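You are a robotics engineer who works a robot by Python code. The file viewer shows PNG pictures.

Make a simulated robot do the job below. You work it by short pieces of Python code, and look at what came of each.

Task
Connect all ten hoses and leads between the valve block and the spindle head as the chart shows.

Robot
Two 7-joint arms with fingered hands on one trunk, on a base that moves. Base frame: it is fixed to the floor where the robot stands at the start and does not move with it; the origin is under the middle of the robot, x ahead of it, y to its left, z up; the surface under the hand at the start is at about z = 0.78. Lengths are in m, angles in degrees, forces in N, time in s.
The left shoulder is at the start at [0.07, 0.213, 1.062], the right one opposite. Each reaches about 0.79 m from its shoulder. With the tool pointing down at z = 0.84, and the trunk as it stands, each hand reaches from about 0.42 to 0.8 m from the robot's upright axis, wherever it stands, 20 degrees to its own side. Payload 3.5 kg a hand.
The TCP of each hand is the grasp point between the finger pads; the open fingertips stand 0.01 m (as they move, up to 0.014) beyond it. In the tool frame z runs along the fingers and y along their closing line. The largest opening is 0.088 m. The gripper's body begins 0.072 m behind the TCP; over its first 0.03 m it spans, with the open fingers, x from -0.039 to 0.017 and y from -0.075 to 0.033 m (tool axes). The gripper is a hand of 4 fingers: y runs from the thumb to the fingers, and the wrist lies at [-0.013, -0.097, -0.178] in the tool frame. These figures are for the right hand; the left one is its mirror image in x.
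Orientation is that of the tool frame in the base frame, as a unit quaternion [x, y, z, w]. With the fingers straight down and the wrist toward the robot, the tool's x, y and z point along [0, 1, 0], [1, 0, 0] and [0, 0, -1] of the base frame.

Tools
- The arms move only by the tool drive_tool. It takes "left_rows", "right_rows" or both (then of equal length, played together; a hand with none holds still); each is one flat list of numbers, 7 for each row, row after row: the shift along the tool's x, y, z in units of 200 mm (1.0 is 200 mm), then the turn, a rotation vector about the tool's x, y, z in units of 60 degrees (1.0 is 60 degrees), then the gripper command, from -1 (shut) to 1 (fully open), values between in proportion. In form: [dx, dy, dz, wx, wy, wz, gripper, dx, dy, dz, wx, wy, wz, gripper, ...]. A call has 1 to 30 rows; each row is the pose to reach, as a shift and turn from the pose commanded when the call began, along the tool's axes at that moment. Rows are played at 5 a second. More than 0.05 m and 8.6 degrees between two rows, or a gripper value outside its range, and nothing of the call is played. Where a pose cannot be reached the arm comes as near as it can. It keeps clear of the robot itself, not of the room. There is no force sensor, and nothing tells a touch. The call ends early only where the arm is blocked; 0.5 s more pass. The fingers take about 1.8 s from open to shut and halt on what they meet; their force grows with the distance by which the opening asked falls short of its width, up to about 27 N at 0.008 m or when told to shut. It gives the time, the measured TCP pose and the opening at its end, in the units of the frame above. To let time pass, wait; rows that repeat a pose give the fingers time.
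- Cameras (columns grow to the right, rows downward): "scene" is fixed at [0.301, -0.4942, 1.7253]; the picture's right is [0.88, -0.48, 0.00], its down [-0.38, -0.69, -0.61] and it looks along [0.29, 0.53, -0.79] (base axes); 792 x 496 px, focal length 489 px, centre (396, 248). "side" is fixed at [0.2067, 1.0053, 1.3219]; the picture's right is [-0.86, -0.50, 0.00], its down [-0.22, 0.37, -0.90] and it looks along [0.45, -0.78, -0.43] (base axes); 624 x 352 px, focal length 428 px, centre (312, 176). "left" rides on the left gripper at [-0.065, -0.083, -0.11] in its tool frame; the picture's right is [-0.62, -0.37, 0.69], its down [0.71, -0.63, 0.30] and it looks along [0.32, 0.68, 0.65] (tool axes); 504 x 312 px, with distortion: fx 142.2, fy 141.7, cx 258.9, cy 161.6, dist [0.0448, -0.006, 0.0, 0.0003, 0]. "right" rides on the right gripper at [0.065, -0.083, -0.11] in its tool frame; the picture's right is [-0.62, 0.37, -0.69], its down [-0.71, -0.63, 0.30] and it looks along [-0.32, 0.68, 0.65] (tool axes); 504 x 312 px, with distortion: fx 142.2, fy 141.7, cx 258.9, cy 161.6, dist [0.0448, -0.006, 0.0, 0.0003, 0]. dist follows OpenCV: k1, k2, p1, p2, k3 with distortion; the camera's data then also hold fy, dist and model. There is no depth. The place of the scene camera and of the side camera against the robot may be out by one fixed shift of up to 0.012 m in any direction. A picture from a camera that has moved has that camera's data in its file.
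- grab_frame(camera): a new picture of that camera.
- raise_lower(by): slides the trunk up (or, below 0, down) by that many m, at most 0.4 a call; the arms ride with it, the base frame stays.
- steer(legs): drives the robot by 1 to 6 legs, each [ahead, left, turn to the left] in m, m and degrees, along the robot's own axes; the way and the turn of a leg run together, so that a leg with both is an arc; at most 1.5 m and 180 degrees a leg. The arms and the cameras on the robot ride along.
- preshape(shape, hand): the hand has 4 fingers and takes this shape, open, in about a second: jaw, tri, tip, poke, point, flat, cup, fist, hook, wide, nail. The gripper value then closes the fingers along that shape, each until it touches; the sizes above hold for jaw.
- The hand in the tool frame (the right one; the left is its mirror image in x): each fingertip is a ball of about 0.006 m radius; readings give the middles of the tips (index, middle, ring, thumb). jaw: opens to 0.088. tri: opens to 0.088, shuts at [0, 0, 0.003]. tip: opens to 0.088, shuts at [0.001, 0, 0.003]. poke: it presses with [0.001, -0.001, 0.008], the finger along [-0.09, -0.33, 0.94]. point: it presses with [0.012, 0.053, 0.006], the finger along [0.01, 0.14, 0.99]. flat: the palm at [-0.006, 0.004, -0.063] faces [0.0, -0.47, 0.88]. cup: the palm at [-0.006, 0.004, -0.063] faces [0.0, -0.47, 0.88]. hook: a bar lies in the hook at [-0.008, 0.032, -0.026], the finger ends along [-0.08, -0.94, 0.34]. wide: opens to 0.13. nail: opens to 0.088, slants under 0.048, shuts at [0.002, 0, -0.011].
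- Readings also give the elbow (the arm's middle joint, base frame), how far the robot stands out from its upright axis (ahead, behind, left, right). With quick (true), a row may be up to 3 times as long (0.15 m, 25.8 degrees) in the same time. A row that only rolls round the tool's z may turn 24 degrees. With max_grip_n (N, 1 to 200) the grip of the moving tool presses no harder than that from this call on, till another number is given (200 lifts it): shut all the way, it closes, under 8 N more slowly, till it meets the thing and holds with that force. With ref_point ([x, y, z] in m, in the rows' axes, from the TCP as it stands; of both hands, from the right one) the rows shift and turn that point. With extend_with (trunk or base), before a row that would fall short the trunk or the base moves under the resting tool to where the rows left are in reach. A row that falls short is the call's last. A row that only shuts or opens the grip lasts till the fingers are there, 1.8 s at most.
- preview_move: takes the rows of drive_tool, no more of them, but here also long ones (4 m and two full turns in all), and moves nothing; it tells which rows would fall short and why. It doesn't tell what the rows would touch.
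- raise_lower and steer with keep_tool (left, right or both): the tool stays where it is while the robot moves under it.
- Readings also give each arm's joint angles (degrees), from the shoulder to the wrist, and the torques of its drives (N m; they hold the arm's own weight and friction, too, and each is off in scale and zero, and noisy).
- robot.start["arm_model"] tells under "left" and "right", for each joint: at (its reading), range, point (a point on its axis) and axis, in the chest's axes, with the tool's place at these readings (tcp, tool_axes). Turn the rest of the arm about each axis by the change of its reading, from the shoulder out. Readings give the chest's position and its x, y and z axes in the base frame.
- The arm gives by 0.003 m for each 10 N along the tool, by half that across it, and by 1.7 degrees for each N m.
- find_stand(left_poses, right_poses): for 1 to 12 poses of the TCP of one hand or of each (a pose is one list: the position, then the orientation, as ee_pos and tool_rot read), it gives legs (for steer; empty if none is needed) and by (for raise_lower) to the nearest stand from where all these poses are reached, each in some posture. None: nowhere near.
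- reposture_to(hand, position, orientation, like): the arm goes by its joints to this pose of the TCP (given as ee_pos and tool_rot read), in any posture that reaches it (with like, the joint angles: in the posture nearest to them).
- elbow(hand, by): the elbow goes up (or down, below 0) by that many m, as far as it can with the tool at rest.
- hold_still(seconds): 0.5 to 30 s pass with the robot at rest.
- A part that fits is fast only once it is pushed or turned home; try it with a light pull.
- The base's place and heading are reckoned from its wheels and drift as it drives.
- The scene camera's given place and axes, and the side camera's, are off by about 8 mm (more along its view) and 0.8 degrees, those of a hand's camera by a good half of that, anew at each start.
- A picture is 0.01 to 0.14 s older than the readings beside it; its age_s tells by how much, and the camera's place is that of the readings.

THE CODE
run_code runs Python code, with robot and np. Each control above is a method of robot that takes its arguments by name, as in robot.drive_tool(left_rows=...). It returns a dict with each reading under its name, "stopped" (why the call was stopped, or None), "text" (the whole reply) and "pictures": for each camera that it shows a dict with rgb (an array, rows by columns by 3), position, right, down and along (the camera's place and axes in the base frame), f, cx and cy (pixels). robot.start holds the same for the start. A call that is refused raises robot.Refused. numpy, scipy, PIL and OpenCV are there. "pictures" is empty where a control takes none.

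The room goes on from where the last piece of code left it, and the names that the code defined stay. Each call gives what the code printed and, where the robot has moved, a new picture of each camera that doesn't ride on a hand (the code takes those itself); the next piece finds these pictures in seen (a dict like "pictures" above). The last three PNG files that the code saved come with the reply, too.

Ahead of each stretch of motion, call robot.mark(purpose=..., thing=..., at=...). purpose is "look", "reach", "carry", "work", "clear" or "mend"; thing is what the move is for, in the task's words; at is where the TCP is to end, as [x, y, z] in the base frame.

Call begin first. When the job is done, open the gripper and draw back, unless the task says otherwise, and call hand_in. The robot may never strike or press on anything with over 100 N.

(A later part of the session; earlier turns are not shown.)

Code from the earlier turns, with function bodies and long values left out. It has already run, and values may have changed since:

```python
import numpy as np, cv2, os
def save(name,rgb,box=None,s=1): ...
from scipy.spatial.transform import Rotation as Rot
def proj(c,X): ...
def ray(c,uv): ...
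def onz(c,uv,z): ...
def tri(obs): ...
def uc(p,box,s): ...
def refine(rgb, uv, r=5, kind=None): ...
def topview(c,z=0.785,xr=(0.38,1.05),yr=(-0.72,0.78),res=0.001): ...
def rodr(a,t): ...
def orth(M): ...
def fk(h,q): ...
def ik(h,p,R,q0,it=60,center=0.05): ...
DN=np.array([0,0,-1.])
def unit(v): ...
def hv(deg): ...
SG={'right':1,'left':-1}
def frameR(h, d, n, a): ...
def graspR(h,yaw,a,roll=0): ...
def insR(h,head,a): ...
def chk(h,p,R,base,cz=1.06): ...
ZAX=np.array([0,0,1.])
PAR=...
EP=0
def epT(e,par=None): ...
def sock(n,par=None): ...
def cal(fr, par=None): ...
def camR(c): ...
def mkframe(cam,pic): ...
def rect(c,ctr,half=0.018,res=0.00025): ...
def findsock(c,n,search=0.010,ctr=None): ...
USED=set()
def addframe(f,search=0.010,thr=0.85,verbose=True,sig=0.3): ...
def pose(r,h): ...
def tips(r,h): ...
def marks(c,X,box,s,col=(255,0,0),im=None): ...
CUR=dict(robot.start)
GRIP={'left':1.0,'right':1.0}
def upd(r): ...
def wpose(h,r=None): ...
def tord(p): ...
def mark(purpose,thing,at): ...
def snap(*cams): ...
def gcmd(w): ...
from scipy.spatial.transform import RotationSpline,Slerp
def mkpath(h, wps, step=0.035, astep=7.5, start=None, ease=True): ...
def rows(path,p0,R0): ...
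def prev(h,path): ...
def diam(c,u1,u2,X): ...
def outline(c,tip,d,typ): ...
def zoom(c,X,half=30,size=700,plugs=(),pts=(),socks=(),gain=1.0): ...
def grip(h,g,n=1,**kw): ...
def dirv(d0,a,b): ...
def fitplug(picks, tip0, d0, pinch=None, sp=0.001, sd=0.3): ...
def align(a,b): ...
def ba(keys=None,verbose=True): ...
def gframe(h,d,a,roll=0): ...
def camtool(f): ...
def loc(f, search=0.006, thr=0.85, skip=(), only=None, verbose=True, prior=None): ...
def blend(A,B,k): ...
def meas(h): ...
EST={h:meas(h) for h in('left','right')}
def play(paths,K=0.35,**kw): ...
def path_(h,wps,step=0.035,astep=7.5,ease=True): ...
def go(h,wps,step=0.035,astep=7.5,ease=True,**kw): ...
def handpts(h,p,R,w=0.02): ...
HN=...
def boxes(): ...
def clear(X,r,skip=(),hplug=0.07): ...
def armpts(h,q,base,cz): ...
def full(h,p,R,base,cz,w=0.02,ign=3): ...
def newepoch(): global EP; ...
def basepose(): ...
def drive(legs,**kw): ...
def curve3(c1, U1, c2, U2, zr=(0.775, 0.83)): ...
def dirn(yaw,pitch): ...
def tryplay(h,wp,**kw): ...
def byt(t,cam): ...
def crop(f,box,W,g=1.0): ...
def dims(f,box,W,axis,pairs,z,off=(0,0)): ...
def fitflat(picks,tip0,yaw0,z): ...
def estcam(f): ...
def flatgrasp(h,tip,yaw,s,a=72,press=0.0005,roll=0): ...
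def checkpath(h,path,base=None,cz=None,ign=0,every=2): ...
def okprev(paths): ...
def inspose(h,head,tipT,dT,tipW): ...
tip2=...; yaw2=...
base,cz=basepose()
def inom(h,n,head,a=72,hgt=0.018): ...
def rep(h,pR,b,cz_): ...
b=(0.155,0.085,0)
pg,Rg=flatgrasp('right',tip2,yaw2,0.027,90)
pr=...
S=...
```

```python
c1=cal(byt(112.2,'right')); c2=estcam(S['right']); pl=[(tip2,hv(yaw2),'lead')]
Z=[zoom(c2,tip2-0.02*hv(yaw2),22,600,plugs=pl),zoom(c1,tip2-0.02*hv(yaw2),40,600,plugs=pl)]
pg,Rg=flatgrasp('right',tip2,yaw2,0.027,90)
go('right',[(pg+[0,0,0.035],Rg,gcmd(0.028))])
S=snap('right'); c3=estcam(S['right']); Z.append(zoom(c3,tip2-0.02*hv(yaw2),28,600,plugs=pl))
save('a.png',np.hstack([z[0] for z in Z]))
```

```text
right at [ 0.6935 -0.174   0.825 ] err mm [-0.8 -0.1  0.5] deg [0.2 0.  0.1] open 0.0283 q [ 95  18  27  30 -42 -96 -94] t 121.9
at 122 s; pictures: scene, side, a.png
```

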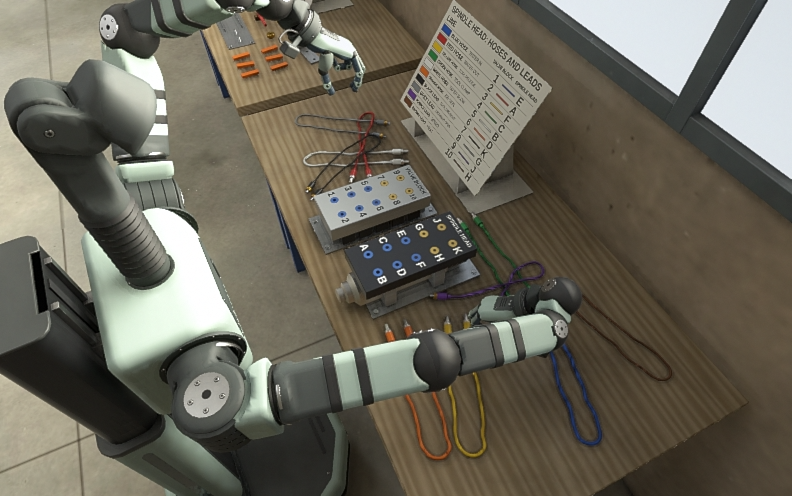

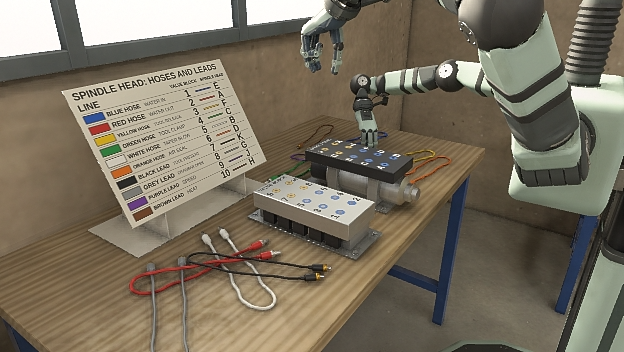

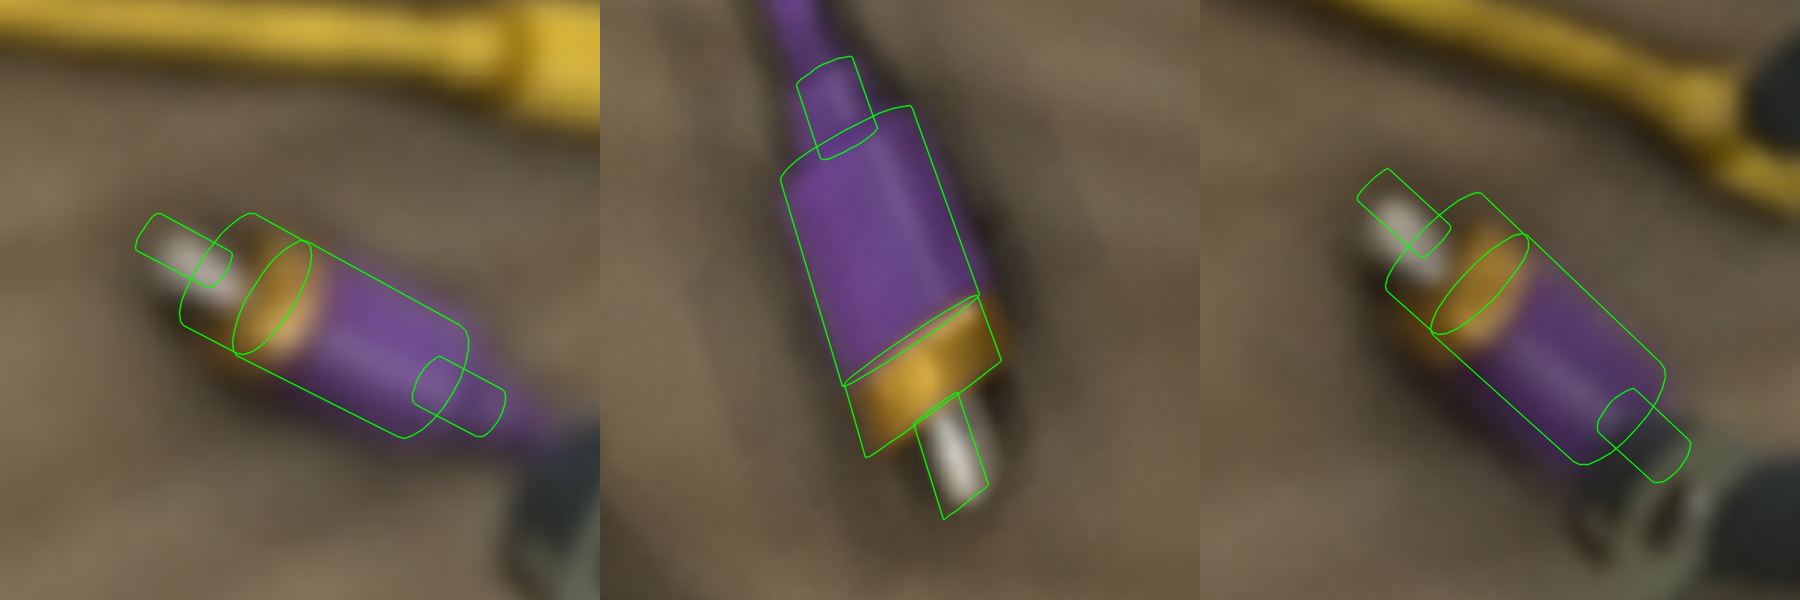

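```python
u=[z[1] for z in Z]
pk=[(c2,0,u[0]((160,243)),.7),(c2,.016,u[0]((280,320)),.7),(c2,.038,u[0]((450,395)),1),(c3,0,u[2]((178,208)),.7),(c3,.016,u[2]((282,310)),.7),(c3,.038,u[2]((420,430)),1),(c1,0,u[1]((372,505)),1),(c1,.016,u[1]((318,345)),1),(c1,.038,u[1]((250,140)),1.2)]
t3,d3=fitplug(pk,tip2,hv(yaw2)); print(t3,d3)
zc=(t3-0.02*d3)[2]
tip2,yaw2=fitflat(pk[3:6],tip2,yaw2,zc)
pg,Rg=flatgrasp('right',tip2,yaw2,0.027,90); pg[2]=zc+0.003-0.001-0.0015; print(pg)
go('right',[(pg+[0,0,0.015],Rg),(pg,)],step=0.012,K=0); print(CUR['right_fingertips'],CUR['right_joint torques'])
grip('right',-1,max_grip_n=20); print(CUR['right_fingertips'],meas('right')[0])
S=snap('right'); cr=cal(S['right']); pl=[(tip2,hv(yaw2),'lead')]
save('a.png',np.hstack([zoom(cr,pg,35,600,plugs=pl)[0],zoom(cr,pg,35,600,gain=1.4)[0]]))
```

```text
fit res [-1.  -0.3 -0.6 -1.5 -1.4 -0.4 -0.6 -1.8 -0.1 -2.2 -0.2 -0.8 -0.5 -2.3 -0.2 -2.5  0.4 -0.9] sd mm [0.3 0.6 1.5] deg [1.9 3. ]
[ 0.6739 -0.1903  0.7875] [-0.7955 -0.6058 -0.0102]
flat [   0.6755   -0.1904 -142.3336] [-0.2  0.1  0.2 -0.3  0.1  0.3]
[ 0.6968 -0.1739  0.7882]
right at [ 0.6973 -0.1756  0.7895] err mm [ 0.4 -1.6  1.3] deg [ 0.1 -0.1  0. ] open 0.0283 q [  89   16   28   23  -36  -96 -101] t 123.3
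[[0.0069, 0.0206, 0.0029], [-0.0084, 0.02, 0.0033], [-0.021, -0.0058, -0.0465], [0.0003, -0.0202, 0.0015]] [13.11, 0.84, 1.34, -3.91, -0.23, -0.26, -0.1]
right open 0.0181 tips [[0.0069, 0.0139, 0.0029], [0.0003, -0.0173, 0.0029]] t 124.0
[[0.0069, 0.0139, 0.0029], [-0.0082, 0.0126, 0.0031], [-0.021, -0.0058, -0.0465], [0.0003, -0.0173, 0.0029]] [ 0.6975 -0.176   0.7895]
at 124 s; pictures: scene, side, a.png
```

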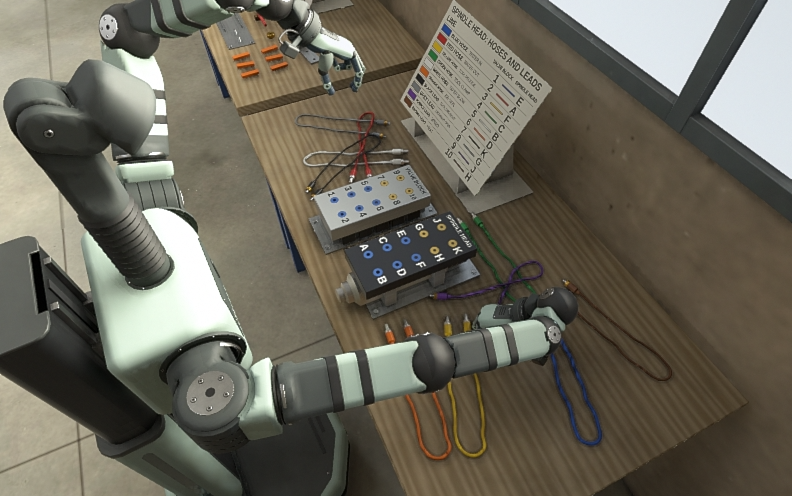

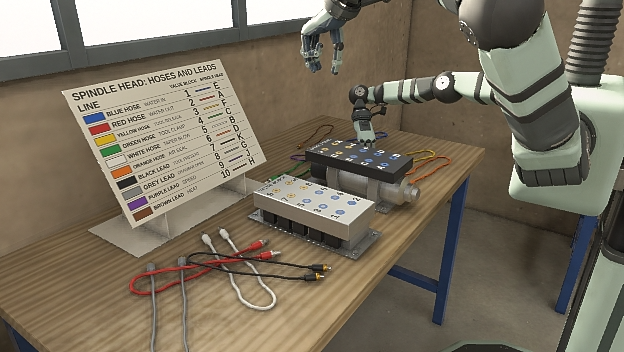

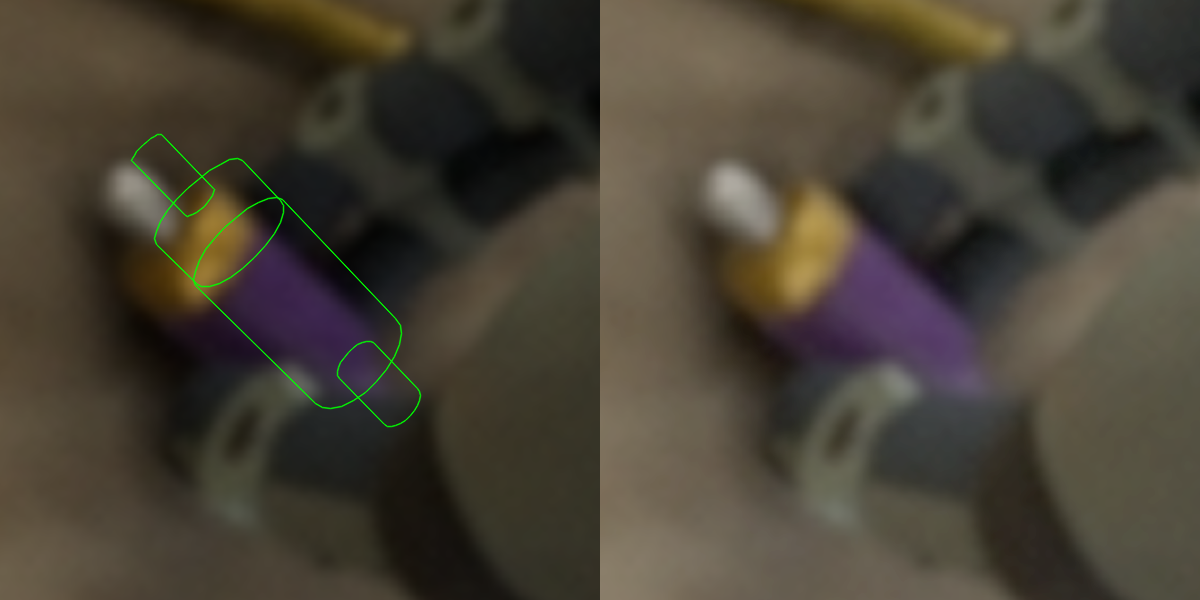

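```python
grip('right',-1,n=2); print(CUR['right_fingertips'],meas('right')[0])
S=snap('right'); cr=cal(S['right'])
save('a.png',np.hstack([zoom(cr,pg,35,600,plugs=pl)[0],zoom(cr,pg,35,600,gain=1.4)[0]]))
```

```text
right open 0.0052 tips [[0.005, 0.0077, 0.0024], [0.0001, -0.0132, 0.003]] t 125.3
[[0.005, 0.0077, 0.0024], [-0.0056, 0.0073, 0.0029], [-0.0198, -0.0059, -0.0512], [0.0001, -0.0132, 0.003]] [ 0.6986 -0.1759  0.7892]
at 125 s; pictures: scene, side, a.png
```

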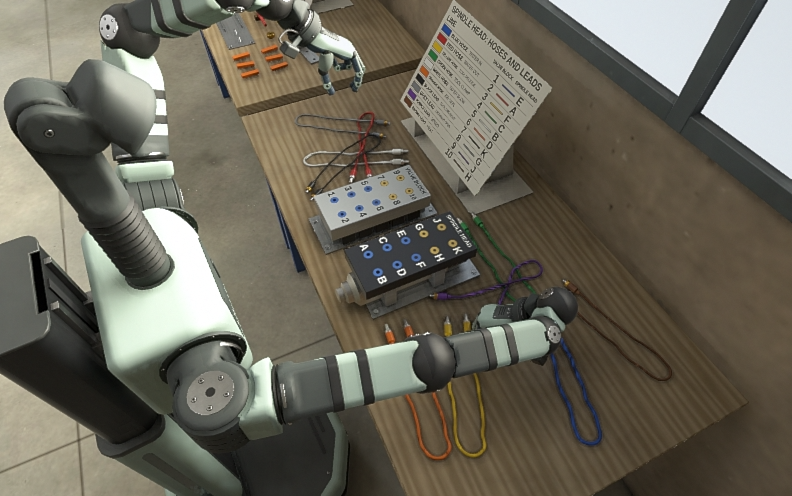

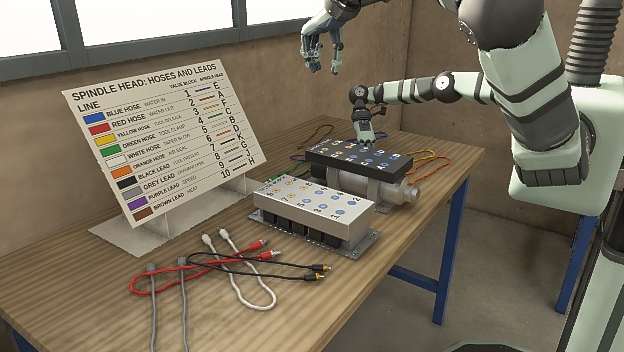

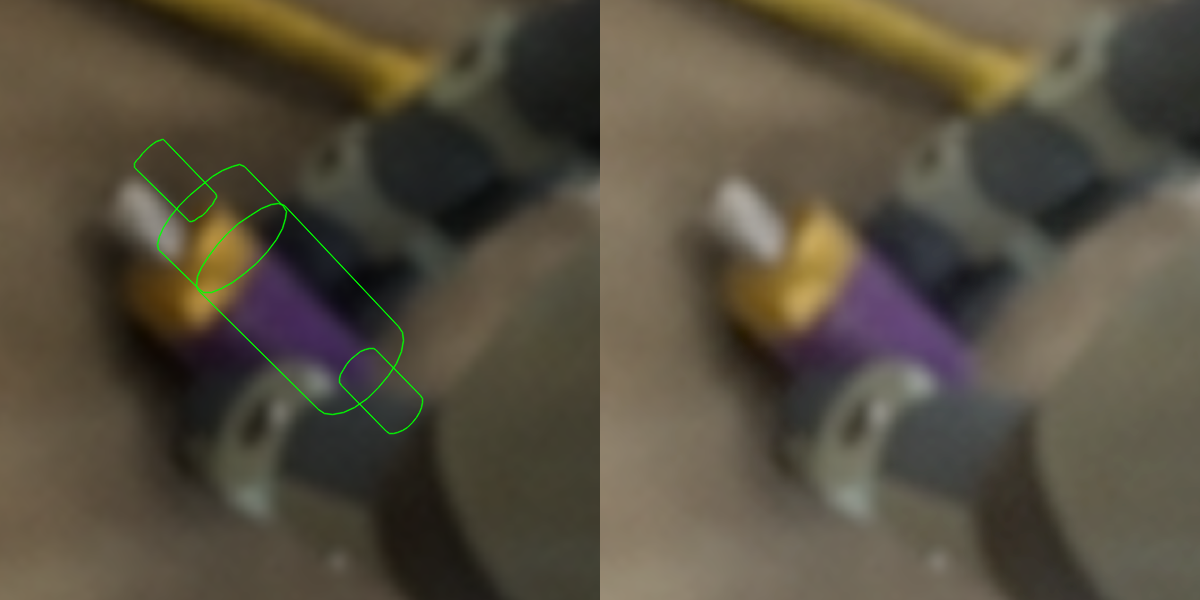

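```python
mark('carry','purple lead, free plug',(0.72,-0.10,0.99))
p,R=EST['right']; Ru=insR('right',45,90); sl=Slerp([0,1],Rot.from_matrix([R,Ru]))
pr=path_('right',[(p+[0,0,0.025],),(np.array([0.70,-0.165,0.89]),sl(0.3).as_matrix()),(np.array([0.71,-0.11,0.97]),Ru)],step=0.025)
checkpath('right',pr[2:])
if okprev({'right':pr}):
    play({'right':pr},K=0.2); print(CUR['right_fingertips'])
    S=snap(); cr=estcam(S['right']); p,R=EST['right']
    dT=np.array([1.,0,0]); tipT=np.array([0.027,-0.003,0.002]); pl=[(p+R@tipT,R@dT,'lead')]
    save('a.png',np.hstack([zoom(cr,p,35,500,plugs=pl,gain=1.3)[0],zoom(cal(S['side']),p,22,500,plugs=pl,gain=1.3)[0],zoom(cal(S['scene']),p,30,500,plugs=pl,gain=1.3)[0]]))
    save('b.png',S['right']['rgb'],None,2)
```

```text
right rows 13 min margin 20 ikerr 0.000 closest 0.048 ('idx', 'table', 0)
right at [ 0.7108 -0.1104  0.9698] err mm [ 0.8 -0.4 -0.2] deg [-0.   0.  -0.1] open 0.0026 q [ 104   42   28   72  -72  -42 -146] t 129.5
[[0.008, 0.0082, 0.0035], [-0.0077, 0.0067, 0.0031], [-0.0213, -0.003, -0.0546], [0.0025, -0.0121, 0.0032]]
at 129 s; pictures: scene, side, a.png, b.png
```

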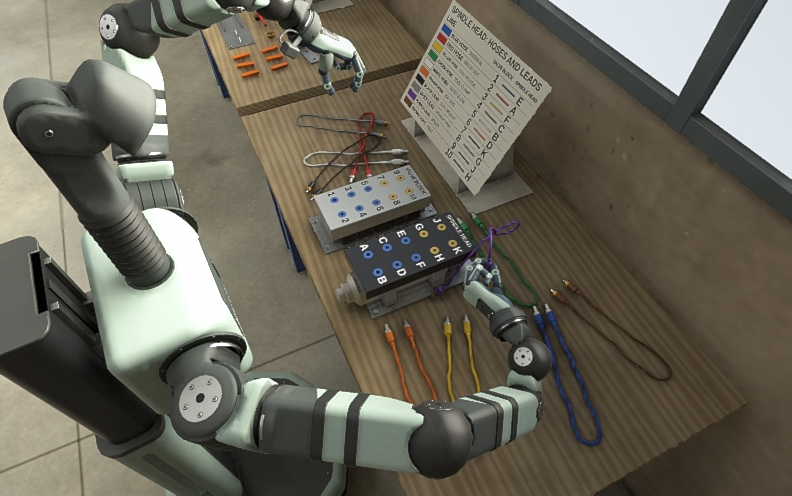

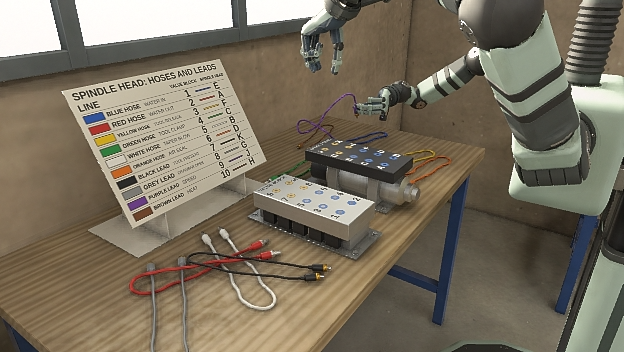

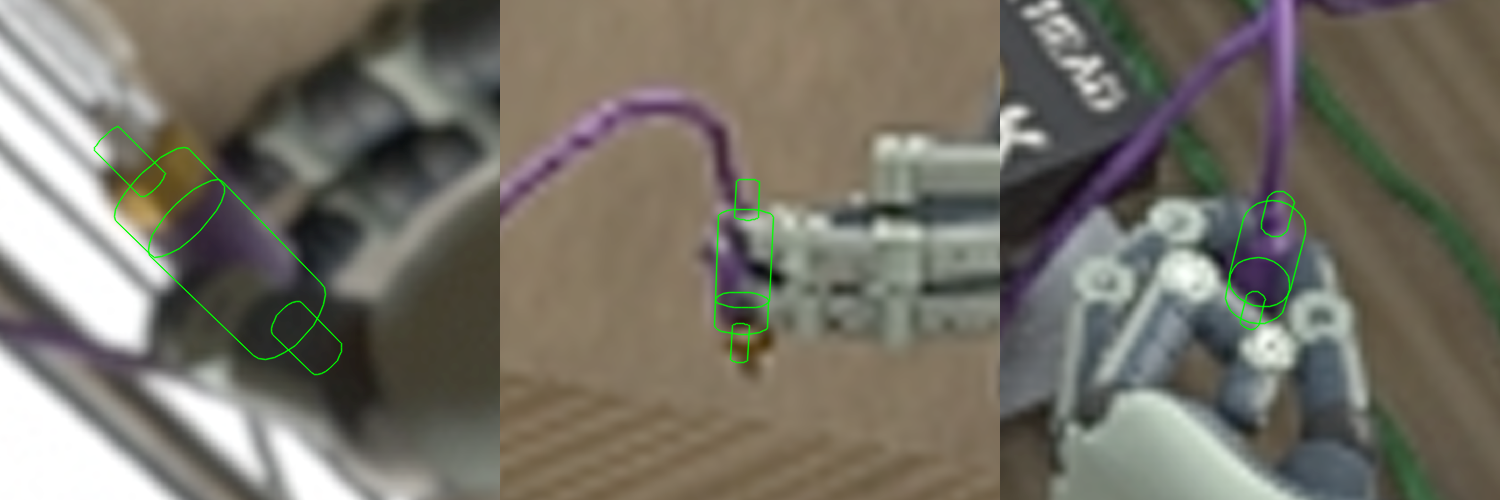

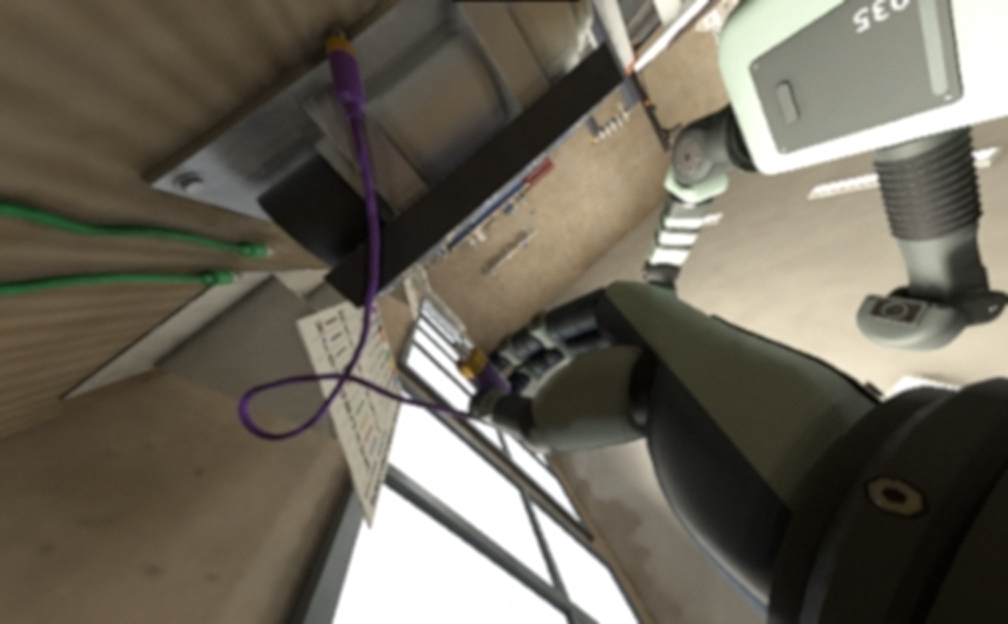

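```python
def palmdown(h,head,pitch=0,roll=0):
    # tool z along heading/pitch, back of the hand up; roll>0 turns the held plug's tip upward
    z=dirn(head,pitch); y=unit(ZAX-(ZAX@z)*z); R=np.array([np.cross(y,z),y,z]).T
    return R@rodr(ZAX,np.radians(roll)*SG[h])
base,cz=basepose()
for p_,R_ in [((0.70,-0.10,1.18),palmdown('right',20,-10,-20)),((0.68,-0.08,1.40),palmdown('right',20,0,10)),((0.68,0.15,1.47),palmdown('right',30,5,10)),((0.70,0.30,1.43),palmdown('right',35,5,10))]:
    q,e,m=chk('right',np.array(p_),R_,base,cz); print(p_,np.degrees(q).round(),round(e,3),round(m))
mark('carry','purple lead, lift till the other plug hangs',(0.68,-0.08,1.40))
pr=path_('right',[(np.array([0.70,-0.10,1.15]),palmdown('right',20,-10,-15)),(np.array([0.68,-0.07,1.42]),palmdown('right',20,0,10))],step=0.03)
checkpath('right',pr)
if okprev({'right':pr}):
    play({'right':pr},K=0.2); print(CUR['right_fingertips'])
    S=snap(); cr=estcam(S['right']); p,R=EST['right']; pl=[(p+R@tipT,R@dT,'lead')]
    save('a.png',np.hstack([zoom(cr,p,35,500,plugs=pl,gain=1.3)[0],zoom(cal(S['scene']),p,50,500,plugs=pl,gain=1.3)[0]]))
    save('b.png',np.vstack([S['right']['rgb'],S['left']['rgb']]),None,1.5)
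```

```text
(0.7, -0.1, 1.18) [ 137.   54.   34.  119.  -45.   26. -106.] 0.0 25
(0.68, -0.08, 1.4) [160.  39.  48. 108.  -5.  50. -42.] 0.0 10
(0.68, 0.15, 1.47) [141.   7.  77.  74.   3.  50. -45.] 0.0 29
(0.7, 0.3, 1.43) [129. -23.  78.  34.  -5.  39. -51.] 0.018 0
right rows 22 min margin 19 ikerr 0.000 closest 0.095 ('idx1', 'spindle', 0)
right at [ 0.6786 -0.071   1.4205] err mm [-1.4 -1.   0.5] deg [-0.1 -0.1  0. ] open 0.002 q [147  44  69 105   4  48 -52] t 135.0
[[0.008, 0.0082, 0.0035], [-0.0077, 0.0052, 0.003], [-0.0213, -0.003, -0.0546], [0.0012, -0.0119, 0.0027]]
at 136 s; pictures: scene, side, a.png, b.png
```

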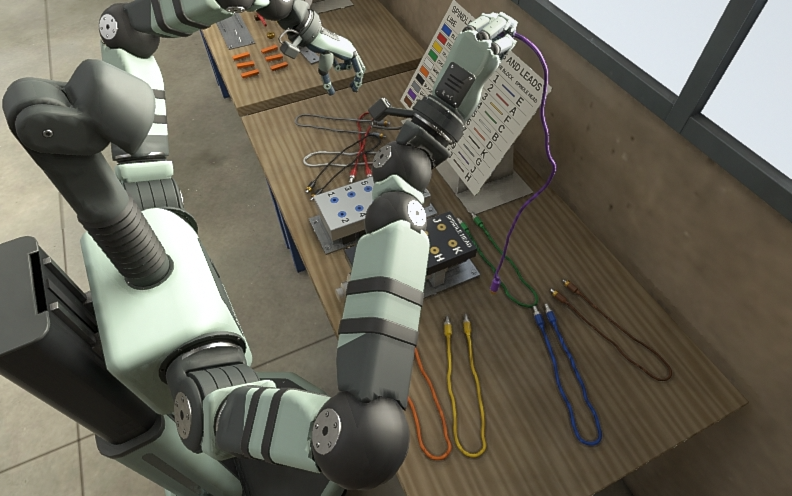

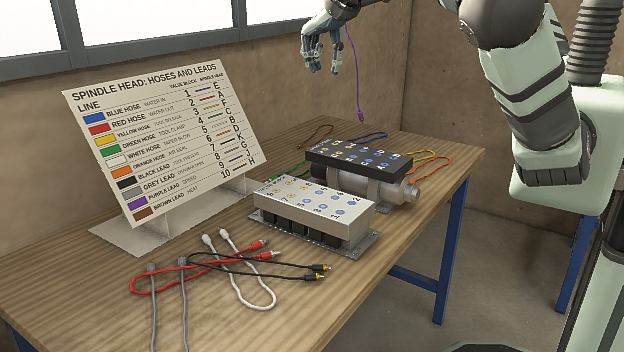

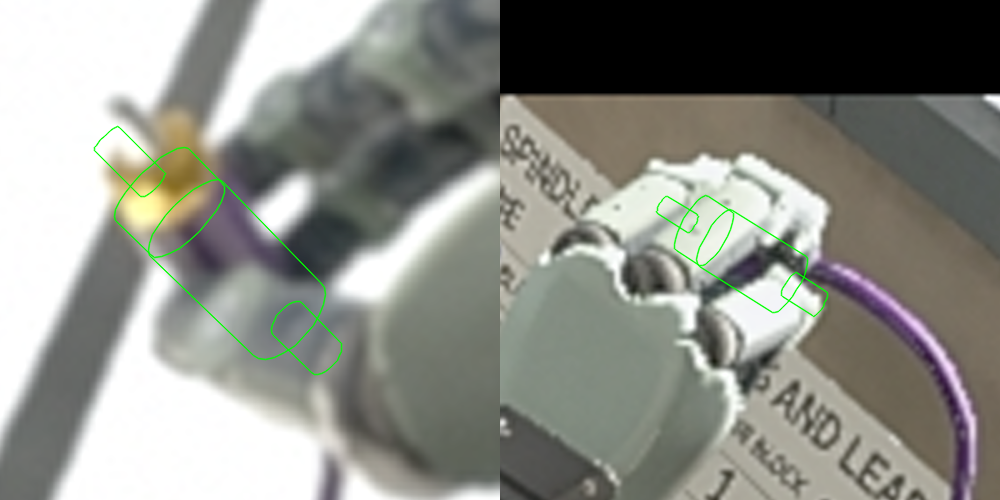

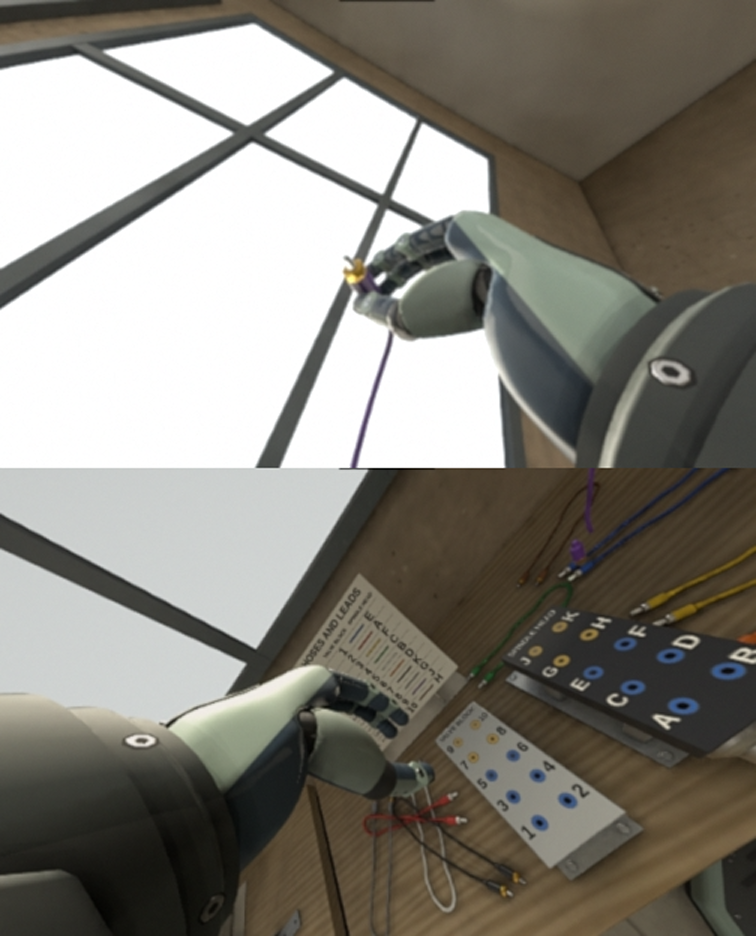

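```python
cs=cal(S['scene']); cd=cal(S['side']); cl=cal(S['left'])
X,rr=tri([(cs,(495.5,284)),(cd,(361.3,117.5)),(cl,uc((577,551-468),(0,0),1.5))]); print(X,rr,X-EST['right'][0])
off=X-EST['right'][0]; Rr=palmdown('right',28,3,10); off=rodr(ZAX,np.radians(8))@off
tgt=np.array([0.70,0.165,0.965]); pA=tgt-off; print(pA)
q,e,m=chk('right',pA,Rr,base,cz); print(np.degrees(q).round(),round(e,3),round(m))
RB=insR('left',-35,65); pB=tgt-0.075*hv(-35)
q,e,m=chk('left',pB,RB,base,cz); print(np.degrees(q).round(),round(e,3),round(m))
mark('reach','purple lead, hanging plug',tgt)
pr=path_('right',[(np.array([0.68,0.02,1.46]),),(pA,Rr)],step=0.018)
pL=path_('left',[(pB+[0,0.02,0.04],RB,gcmd(0.045)),(pB,)],step=0.035,astep=8.3)
checkpath('right',pr); checkpath('left',pL)
if okprev({'right':pr,'left':pL}):
    play({'right':pr,'left':pL},K=0.3); print(CUR['right_fingertips'])
    S=snap(); save('b.png',np.vstack([S['right']['rgb'],S['left']['rgb']]),None,1.5)
```

```text
[ 0.7327 -0.122   0.9274] [array([ 1.0635, -7.2656]), array([-10.1624,   1.6957]), array([25.2823, -9.3317])] [ 0.053  -0.0518 -0.4927]
[0.6403 0.2089 1.4577]
[141.  -1.  86.  73.  16.  57. -44.] 0.0 22
[ 139.   58.   20.  109.  -17.  -37. -161.] 0.0 11
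right rows 18 min margin 23 ikerr 0.000 closest 0.348 ('th1', 'chart', 8)
left rows 19 min margin 0 ikerr 0.000 closest 0.082 ('cam', 'valve', 18)
right at [0.6403 0.2094 1.4584] err mm [0.  0.5 0.7] deg [-0.2  0.1  0.2] open 0.002 q [143  -1  85  74  18  56 -41] t 141.6
left at [0.6387 0.2083 0.9649] err mm [ 0.1  0.2 -0.1] deg [ 0.  -0.2  0.1] open 0.0448 q [ 125   69   48  111    6  -37 -169] t 141.6
[[0.008, 0.0082, 0.0035], [-0.0077, 0.0052, 0.003], [-0.0213, -0.003, -0.0546], [0.0012, -0.0119, 0.0027]]
at 143 s; pictures: scene, side, b.png
```

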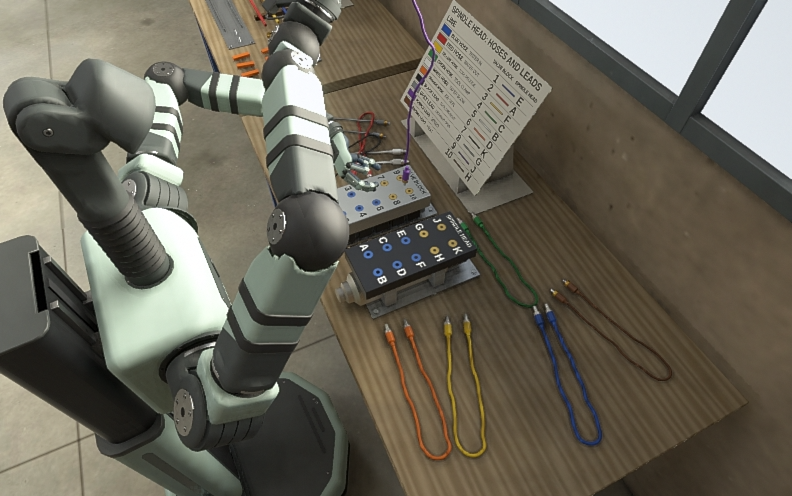

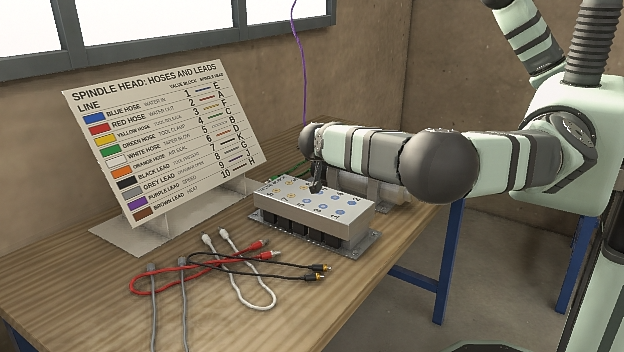

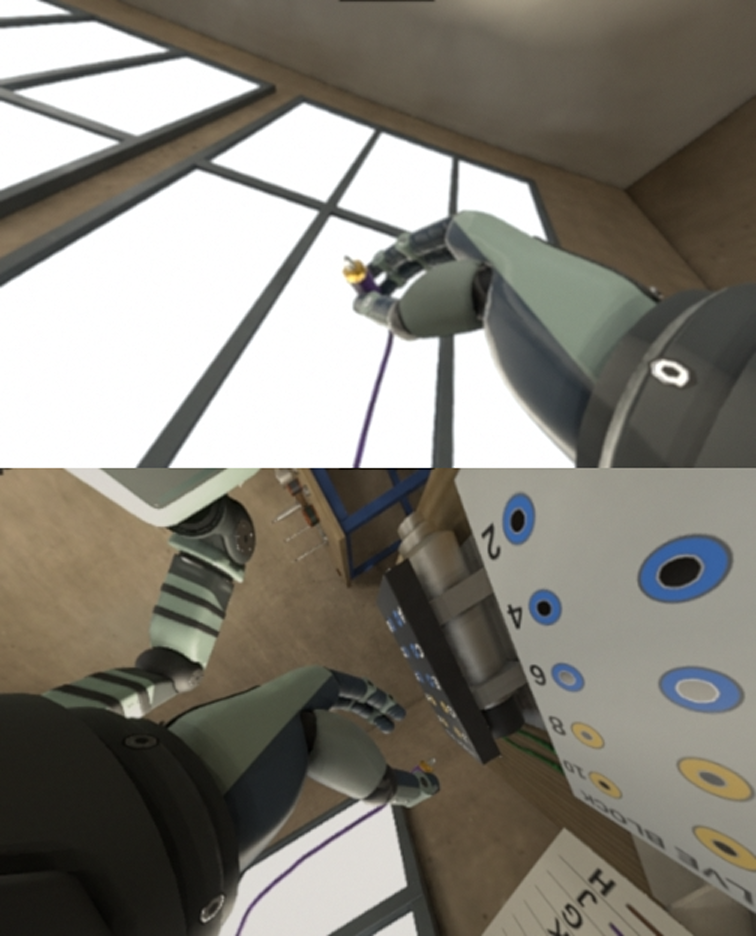

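```python
def purple(rgb,box):
    x0,y0,x1,y1=box; p=rgb[y0:y1,x0:x1].astype(float); w=np.clip(np.minimum(p[...,2],p[...,0])-p[...,1]-8,0,None); w=cv2.GaussianBlur(w,(0,0),2.5)
    i,j=np.unravel_index(w.argmax(),w.shape); sub=w[i-4:i+5,j-4:j+5]; ys,xs=np.mgrid[-4:5,-4:5]; sub=np.clip(sub-0.6*sub.max(),0,None)
    return np.array([x0+j+(sub*xs).sum()/sub.sum(),y0+i+(sub*ys).sum()/sub.sum()])
for i in range(10):
    r=robot.grab_frame(camera='scene'); print(purple(r['pictures']['scene']['rgb'],(370,150,450,220)).round(1),r['taken'] if i==0 else '',end=' ')
S=snap(); g=loc(S['left']); cl=cal(g); cs=cal(S['scene'])
X,rr=tri([(cs,purple(S['scene']['rgb'],(370,150,450,220))),(cl,uc((415,773-468),(0,0),1.5))]); print(X,rr)
Z=[zoom(cl,X,30,700,gain=1.4),zoom(cs,X,22,700,gain=1.2)]
save('a.png',np.hstack([z[0] for z in Z]))
```

```text
[406.7 175.2]  [406.2 173.2]  [404.7 165.7]  [402.8 159.2]  [402.  158.3]  [403.5 163.7]  [405.5 172.1]  [406.5 174.1]  [405.6 168.4]  [404.  162.8]  loc left ['4', '6', '8', '10'] shift mm [-1.3 -0.   0.3] deg [-0.01 -0.05 -0.07] rms px 0.05
[0.6886 0.1871 0.9853] [array([-3.0563,  8.7571]), array([-3.5003, 15.9424])]
at 149 s; pictures: a.png
```

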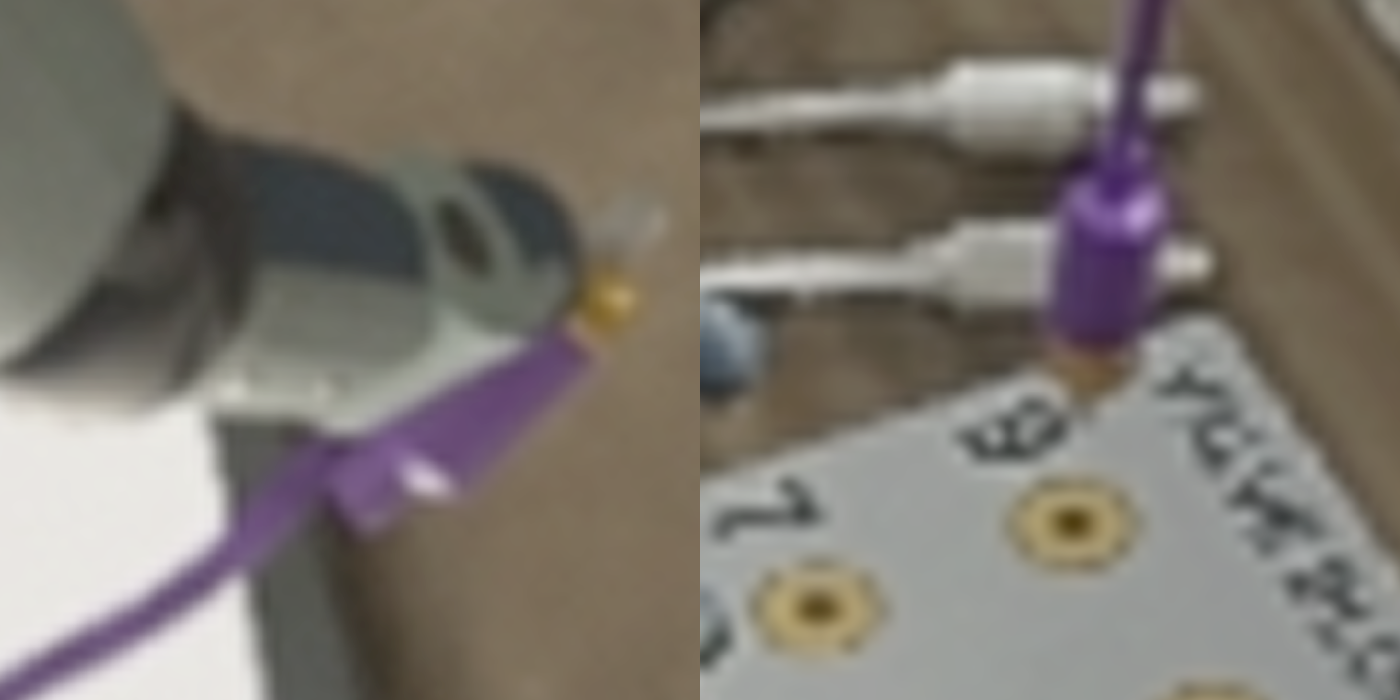

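```python
u=Z[0][1]
def onvert(c,uv,xy):
    r=ray(c,uv)[0]; t=((np.array(xy)-c['position'][:2])@r[:2])/(r[:2]@r[:2]); return c['position']+t*r
zc=0.965
for it in range(3):
    Xe=onz(cs,(404.3,166.5),zc)[0]; G=onvert(cl,u((605,305)),Xe[:2]); Tp=onvert(cl,u((648,212)),Xe[:2]); zc=G[2]+0.015
print(Xe,G,Tp,cl['position']); print(onz(cs,[(406.7,175.2),(402,158.3)],zc))
print(EST['right'][0],sock('9'),sock('10'))
```

```text
[0.7051 0.1943 0.9743] [0.6975 0.1888 0.9593] [0.6926 0.1858 0.9501] [0.5815 0.3488 0.9592]
[[0.696  0.1681 0.9743]
 [0.7138 0.2198 0.9743]]
[0.6403 0.209  1.4579] [0.7376 0.2698 0.8603] [0.7341 0.2199 0.8603]
at 149 s; pictures: none, as the robot has not moved
```

```python
spot=np.array([0.713,0.243,0.860]); pA=EST['right'][0]+np.array([spot[0]-0.705,spot[1]-0.194,0.860-0.948-0.005])
RB=insR('left',-25,65); pB=spot+[0,0,0.032]-0.06*hv(-25)
print(rep('right',(pA,EST['right'][1]),base,cz),rep('left',(pB,RB),base,cz))
mark('carry','purple lead, steady the hanging plug on the valve block',pA)
pr=path_('right',[(pA+[0,0,0.03],),(pA,)],step=0.0095)
pL=path_('left',[(pB+[-0.01,0.005,0.035],RB,gcmd(0.036)),(pB,)],step=0.012)
checkpath('right',pr); checkpath('left',pL)
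if okprev({'right':pr,'left':pL}):
    play({'right':pr,'left':pL},K=0.3); print(CUR['right_fingertips'])
    for i in range(4):
        r=robot.grab_frame(camera='scene'); print(purple(r['pictures']['scene']['rgb'],(370,150,450,220)).round(1),end=' ')
    S=snap(); g=loc(S['left']); cl=cal(g); cs=cal(S['scene']); X=spot+[0,0,0.02]
    Z=[zoom(cl,X,45,700,gain=1.3),zoom(cs,X,25,700,gain=1.2)]
    save('a.png',np.hstack([z[0] for z in Z]))
```

```text
m13 0.311 th2/chart m13 0.037 th2/valve
right rows 14 min margin 15 ikerr 0.000 closest 0.303 ('th1', 'chart', 13)
left rows 12 min margin 0 ikerr 0.000 closest 0.017 ('idx', 'valve', 11)
right at [0.6484 0.2581 1.3645] err mm [ 0.1  0.1 -0.4] deg [-0.1  0.1  0.2] open 0.002 q [138  -8  77  78  13  68 -37] t 152.7
left at [0.6596 0.2688 0.8916] err mm [ 1.   0.4 -0.4] deg [-0.2  0.   0.1] open 0.0355 q [ 123   70   33  106   -7  -32 -173] t 152.7
[[0.008, 0.0082, 0.0035], [-0.0077, 0.0052, 0.003], [-0.0213, -0.003, -0.0546], [0.0012, -0.0119, 0.0027]]
[395.3 178.3] [395.3 178.2] [395.3 178.3] [395.4 178.2] loc left ['1', '3', '5'] shift mm [-1.4  0.2 -0.9] deg [ 0.01 -0.03 -0.02] rms px 0.06
at 153 s; pictures: scene, side, a.png
```

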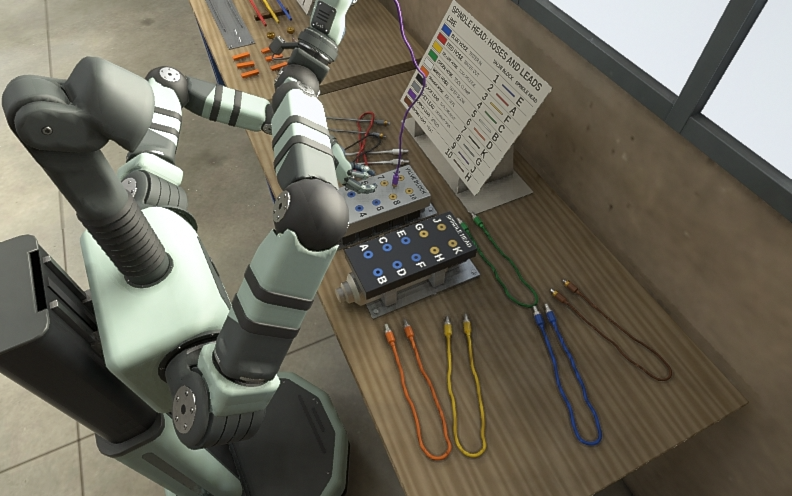

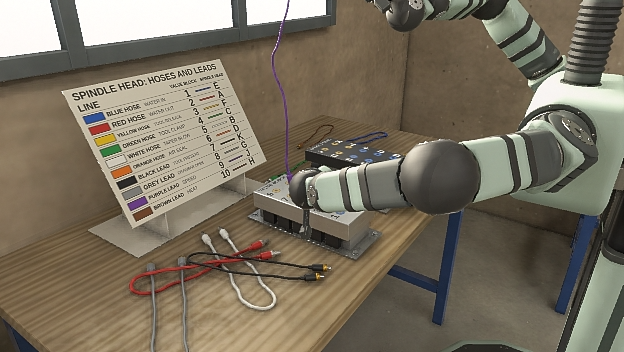

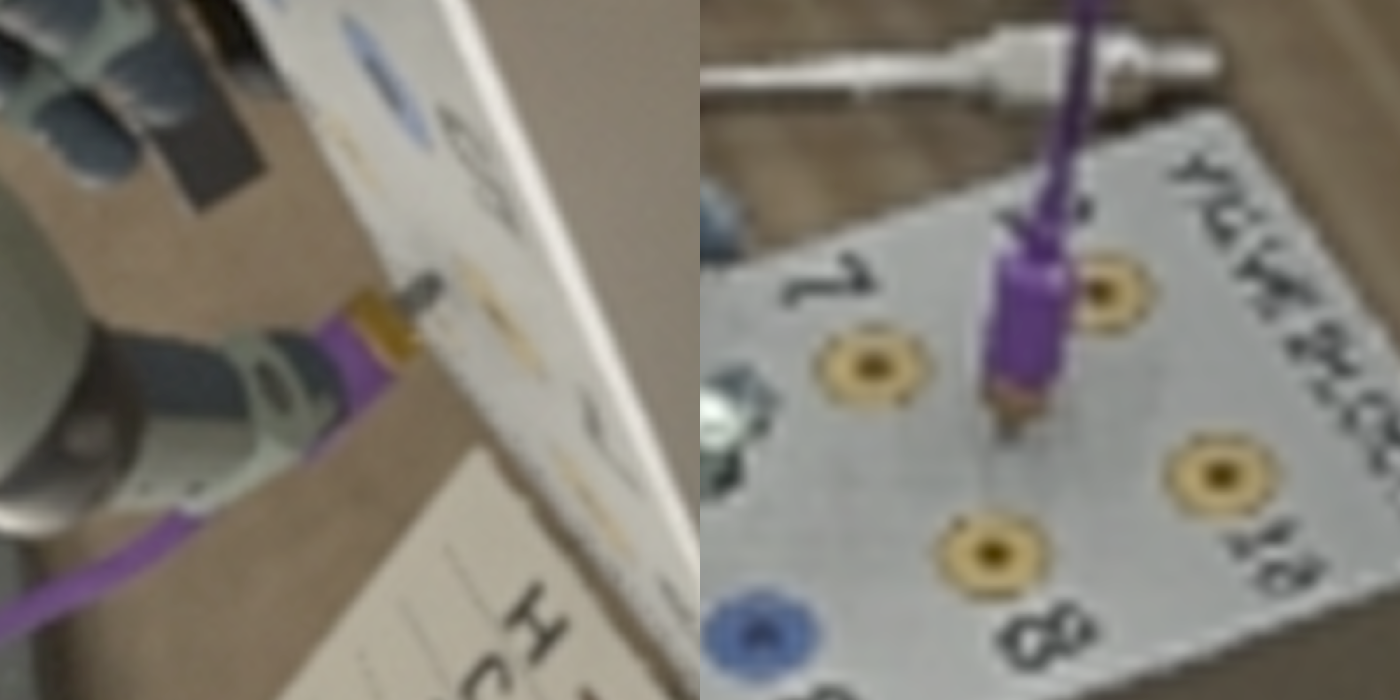

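```python
u=[z[1] for z in Z]
tip,d=fitplug([(cl,0,u[0]((437,283)),.5),(cl,.016,u[0]((368,338)),.5),(cl,None,u[0]((240,470)),1.5),(cs,0,u[1]((305,440)),.5),(cs,.016,u[1]((320,375)),.7),(cs,.038,u[1]((335,272)),.6),(cs,None,u[1]((345,215)),.4)],spot,DN)
print(tip,d,np.degrees(np.arccos(-d[2])))
def airgrasp(h,tip,d,head,a=65,s=0.027,depth=0.0025):
    n=unit(hv(head)-(hv(head)@d)*d); R=frameR(h,d,n,a); c=tip-s*d+depth*n
    return c-R@np.array([0,-0.001,0.003]),R
EST['left']=blend(EST['left'],camtool(g),0.7)
pg,Rg=airgrasp('left',tip,d,-25); print(pg,rep('left',(pg,Rg),base,cz))
pl=[(tip,d,'lead')]; save('a.png',np.hstack([zoom(cl,X,45,500,gain=1.3,plugs=pl)[0],zoom(cs,X,25,500,gain=1.2,plugs=pl)[0]]))
pL=path_('left',[(pg-0.025*hv(-25),Rg,gcmd(0.03)),(pg,)],step=0.015); checkpath('left',pL); print(okprev({'left':pL}),CUR['left_elbow'])
```

```text
fit res [ 0.6 -1.2 -0.1  0.6 -1.2  0.4 -0.2 -0.  -0.9  0.2 -0.9 -0.1] sd mm [0.8 0.9 0.4] deg [1.7 2. ]
[0.7058 0.2458 0.8609] [-0.1829 -0.0466 -0.982 ] 10.877366044464624
[0.7104 0.2463 0.8888] m33 0.033 th2/valve
left rows 6 min margin 4 ikerr 0.000 closest 0.016 ('idx', 'valve', 2)
True [0.3108, 0.5244, 1.1089]
at 153 s; pictures: scene, side, a.png
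```

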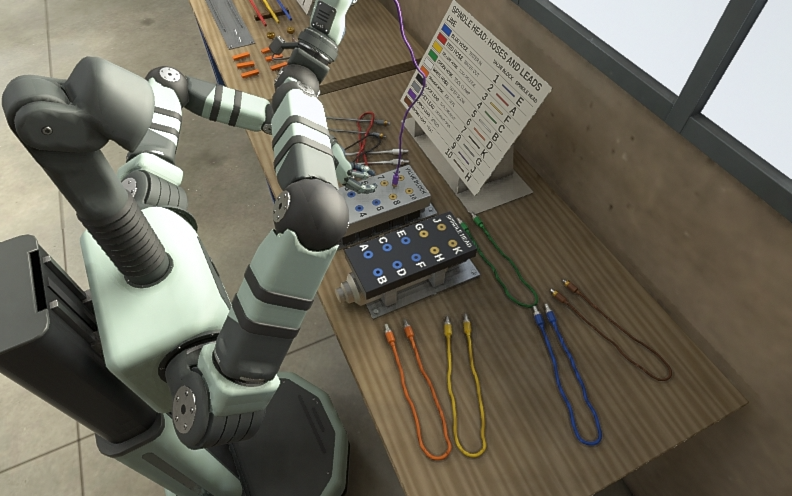

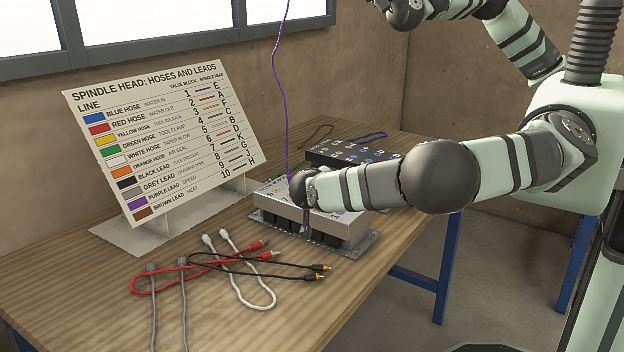

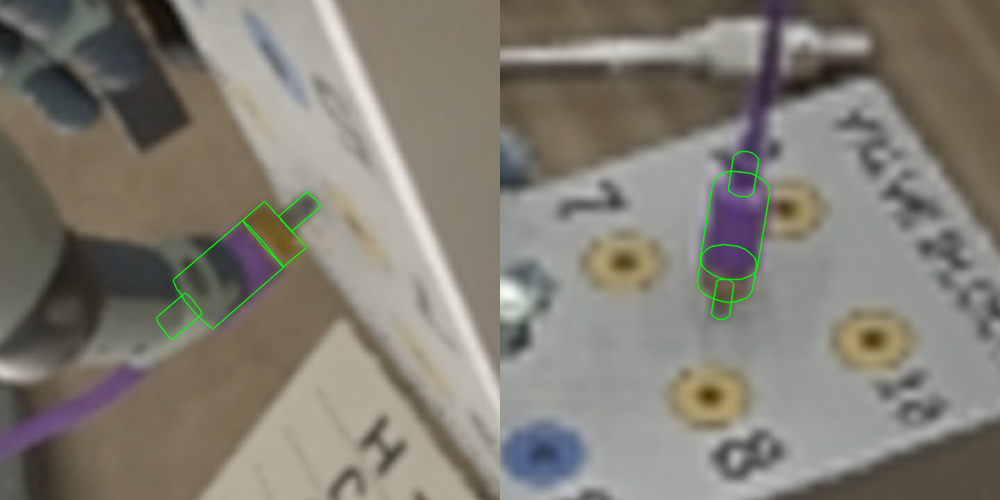

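```python
mark('reach','purple lead, standing plug',pg)
play({'left':pL},K=0.2)
grip('left',-1,n=2,max_grip_n=15); print(CUR['left_fingertips'])
S=snap(); g=loc(S['left'],prior=EST['left'],thr=0.8); cl=cal(g); cs=cal(S['scene']); p,R=camtool(g); print(p,pg)
Z=[zoom(cl,tip-0.02*d,35,700,gain=1.3,plugs=pl),zoom(cs,tip-0.02*d,22,700,gain=1.2,plugs=pl)]
save('a.png',np.hstack([z[0] for z in Z]))
```

```text
left at [0.7101 0.2461 0.888 ] err mm [-0.3 -0.2 -0.8] deg [ 0.1  0.1 -0.3] open 0.031 q [ 112   56   41   89  -12  -40 -155] t 154.7
left open 0.0098 tips [[-0.0074, 0.0081, 0.0032], [0.0003, -0.0115, 0.0023]] t 156.4
[[-0.0074, 0.0081, 0.0032], [0.0085, 0.0092, 0.003], [0.0208, -0.0054, -0.0497], [0.0003, -0.0115, 0.0023]]
loc left ['4', '5', '6', '7', '8', '9'] shift mm [-0.8  0.4 -0.5] deg [ 0.02  0.   -0.06] rms px 0.08
[0.7094 0.2466 0.8881] [0.7104 0.2463 0.8888]
at 156 s; pictures: scene, side, a.png
```

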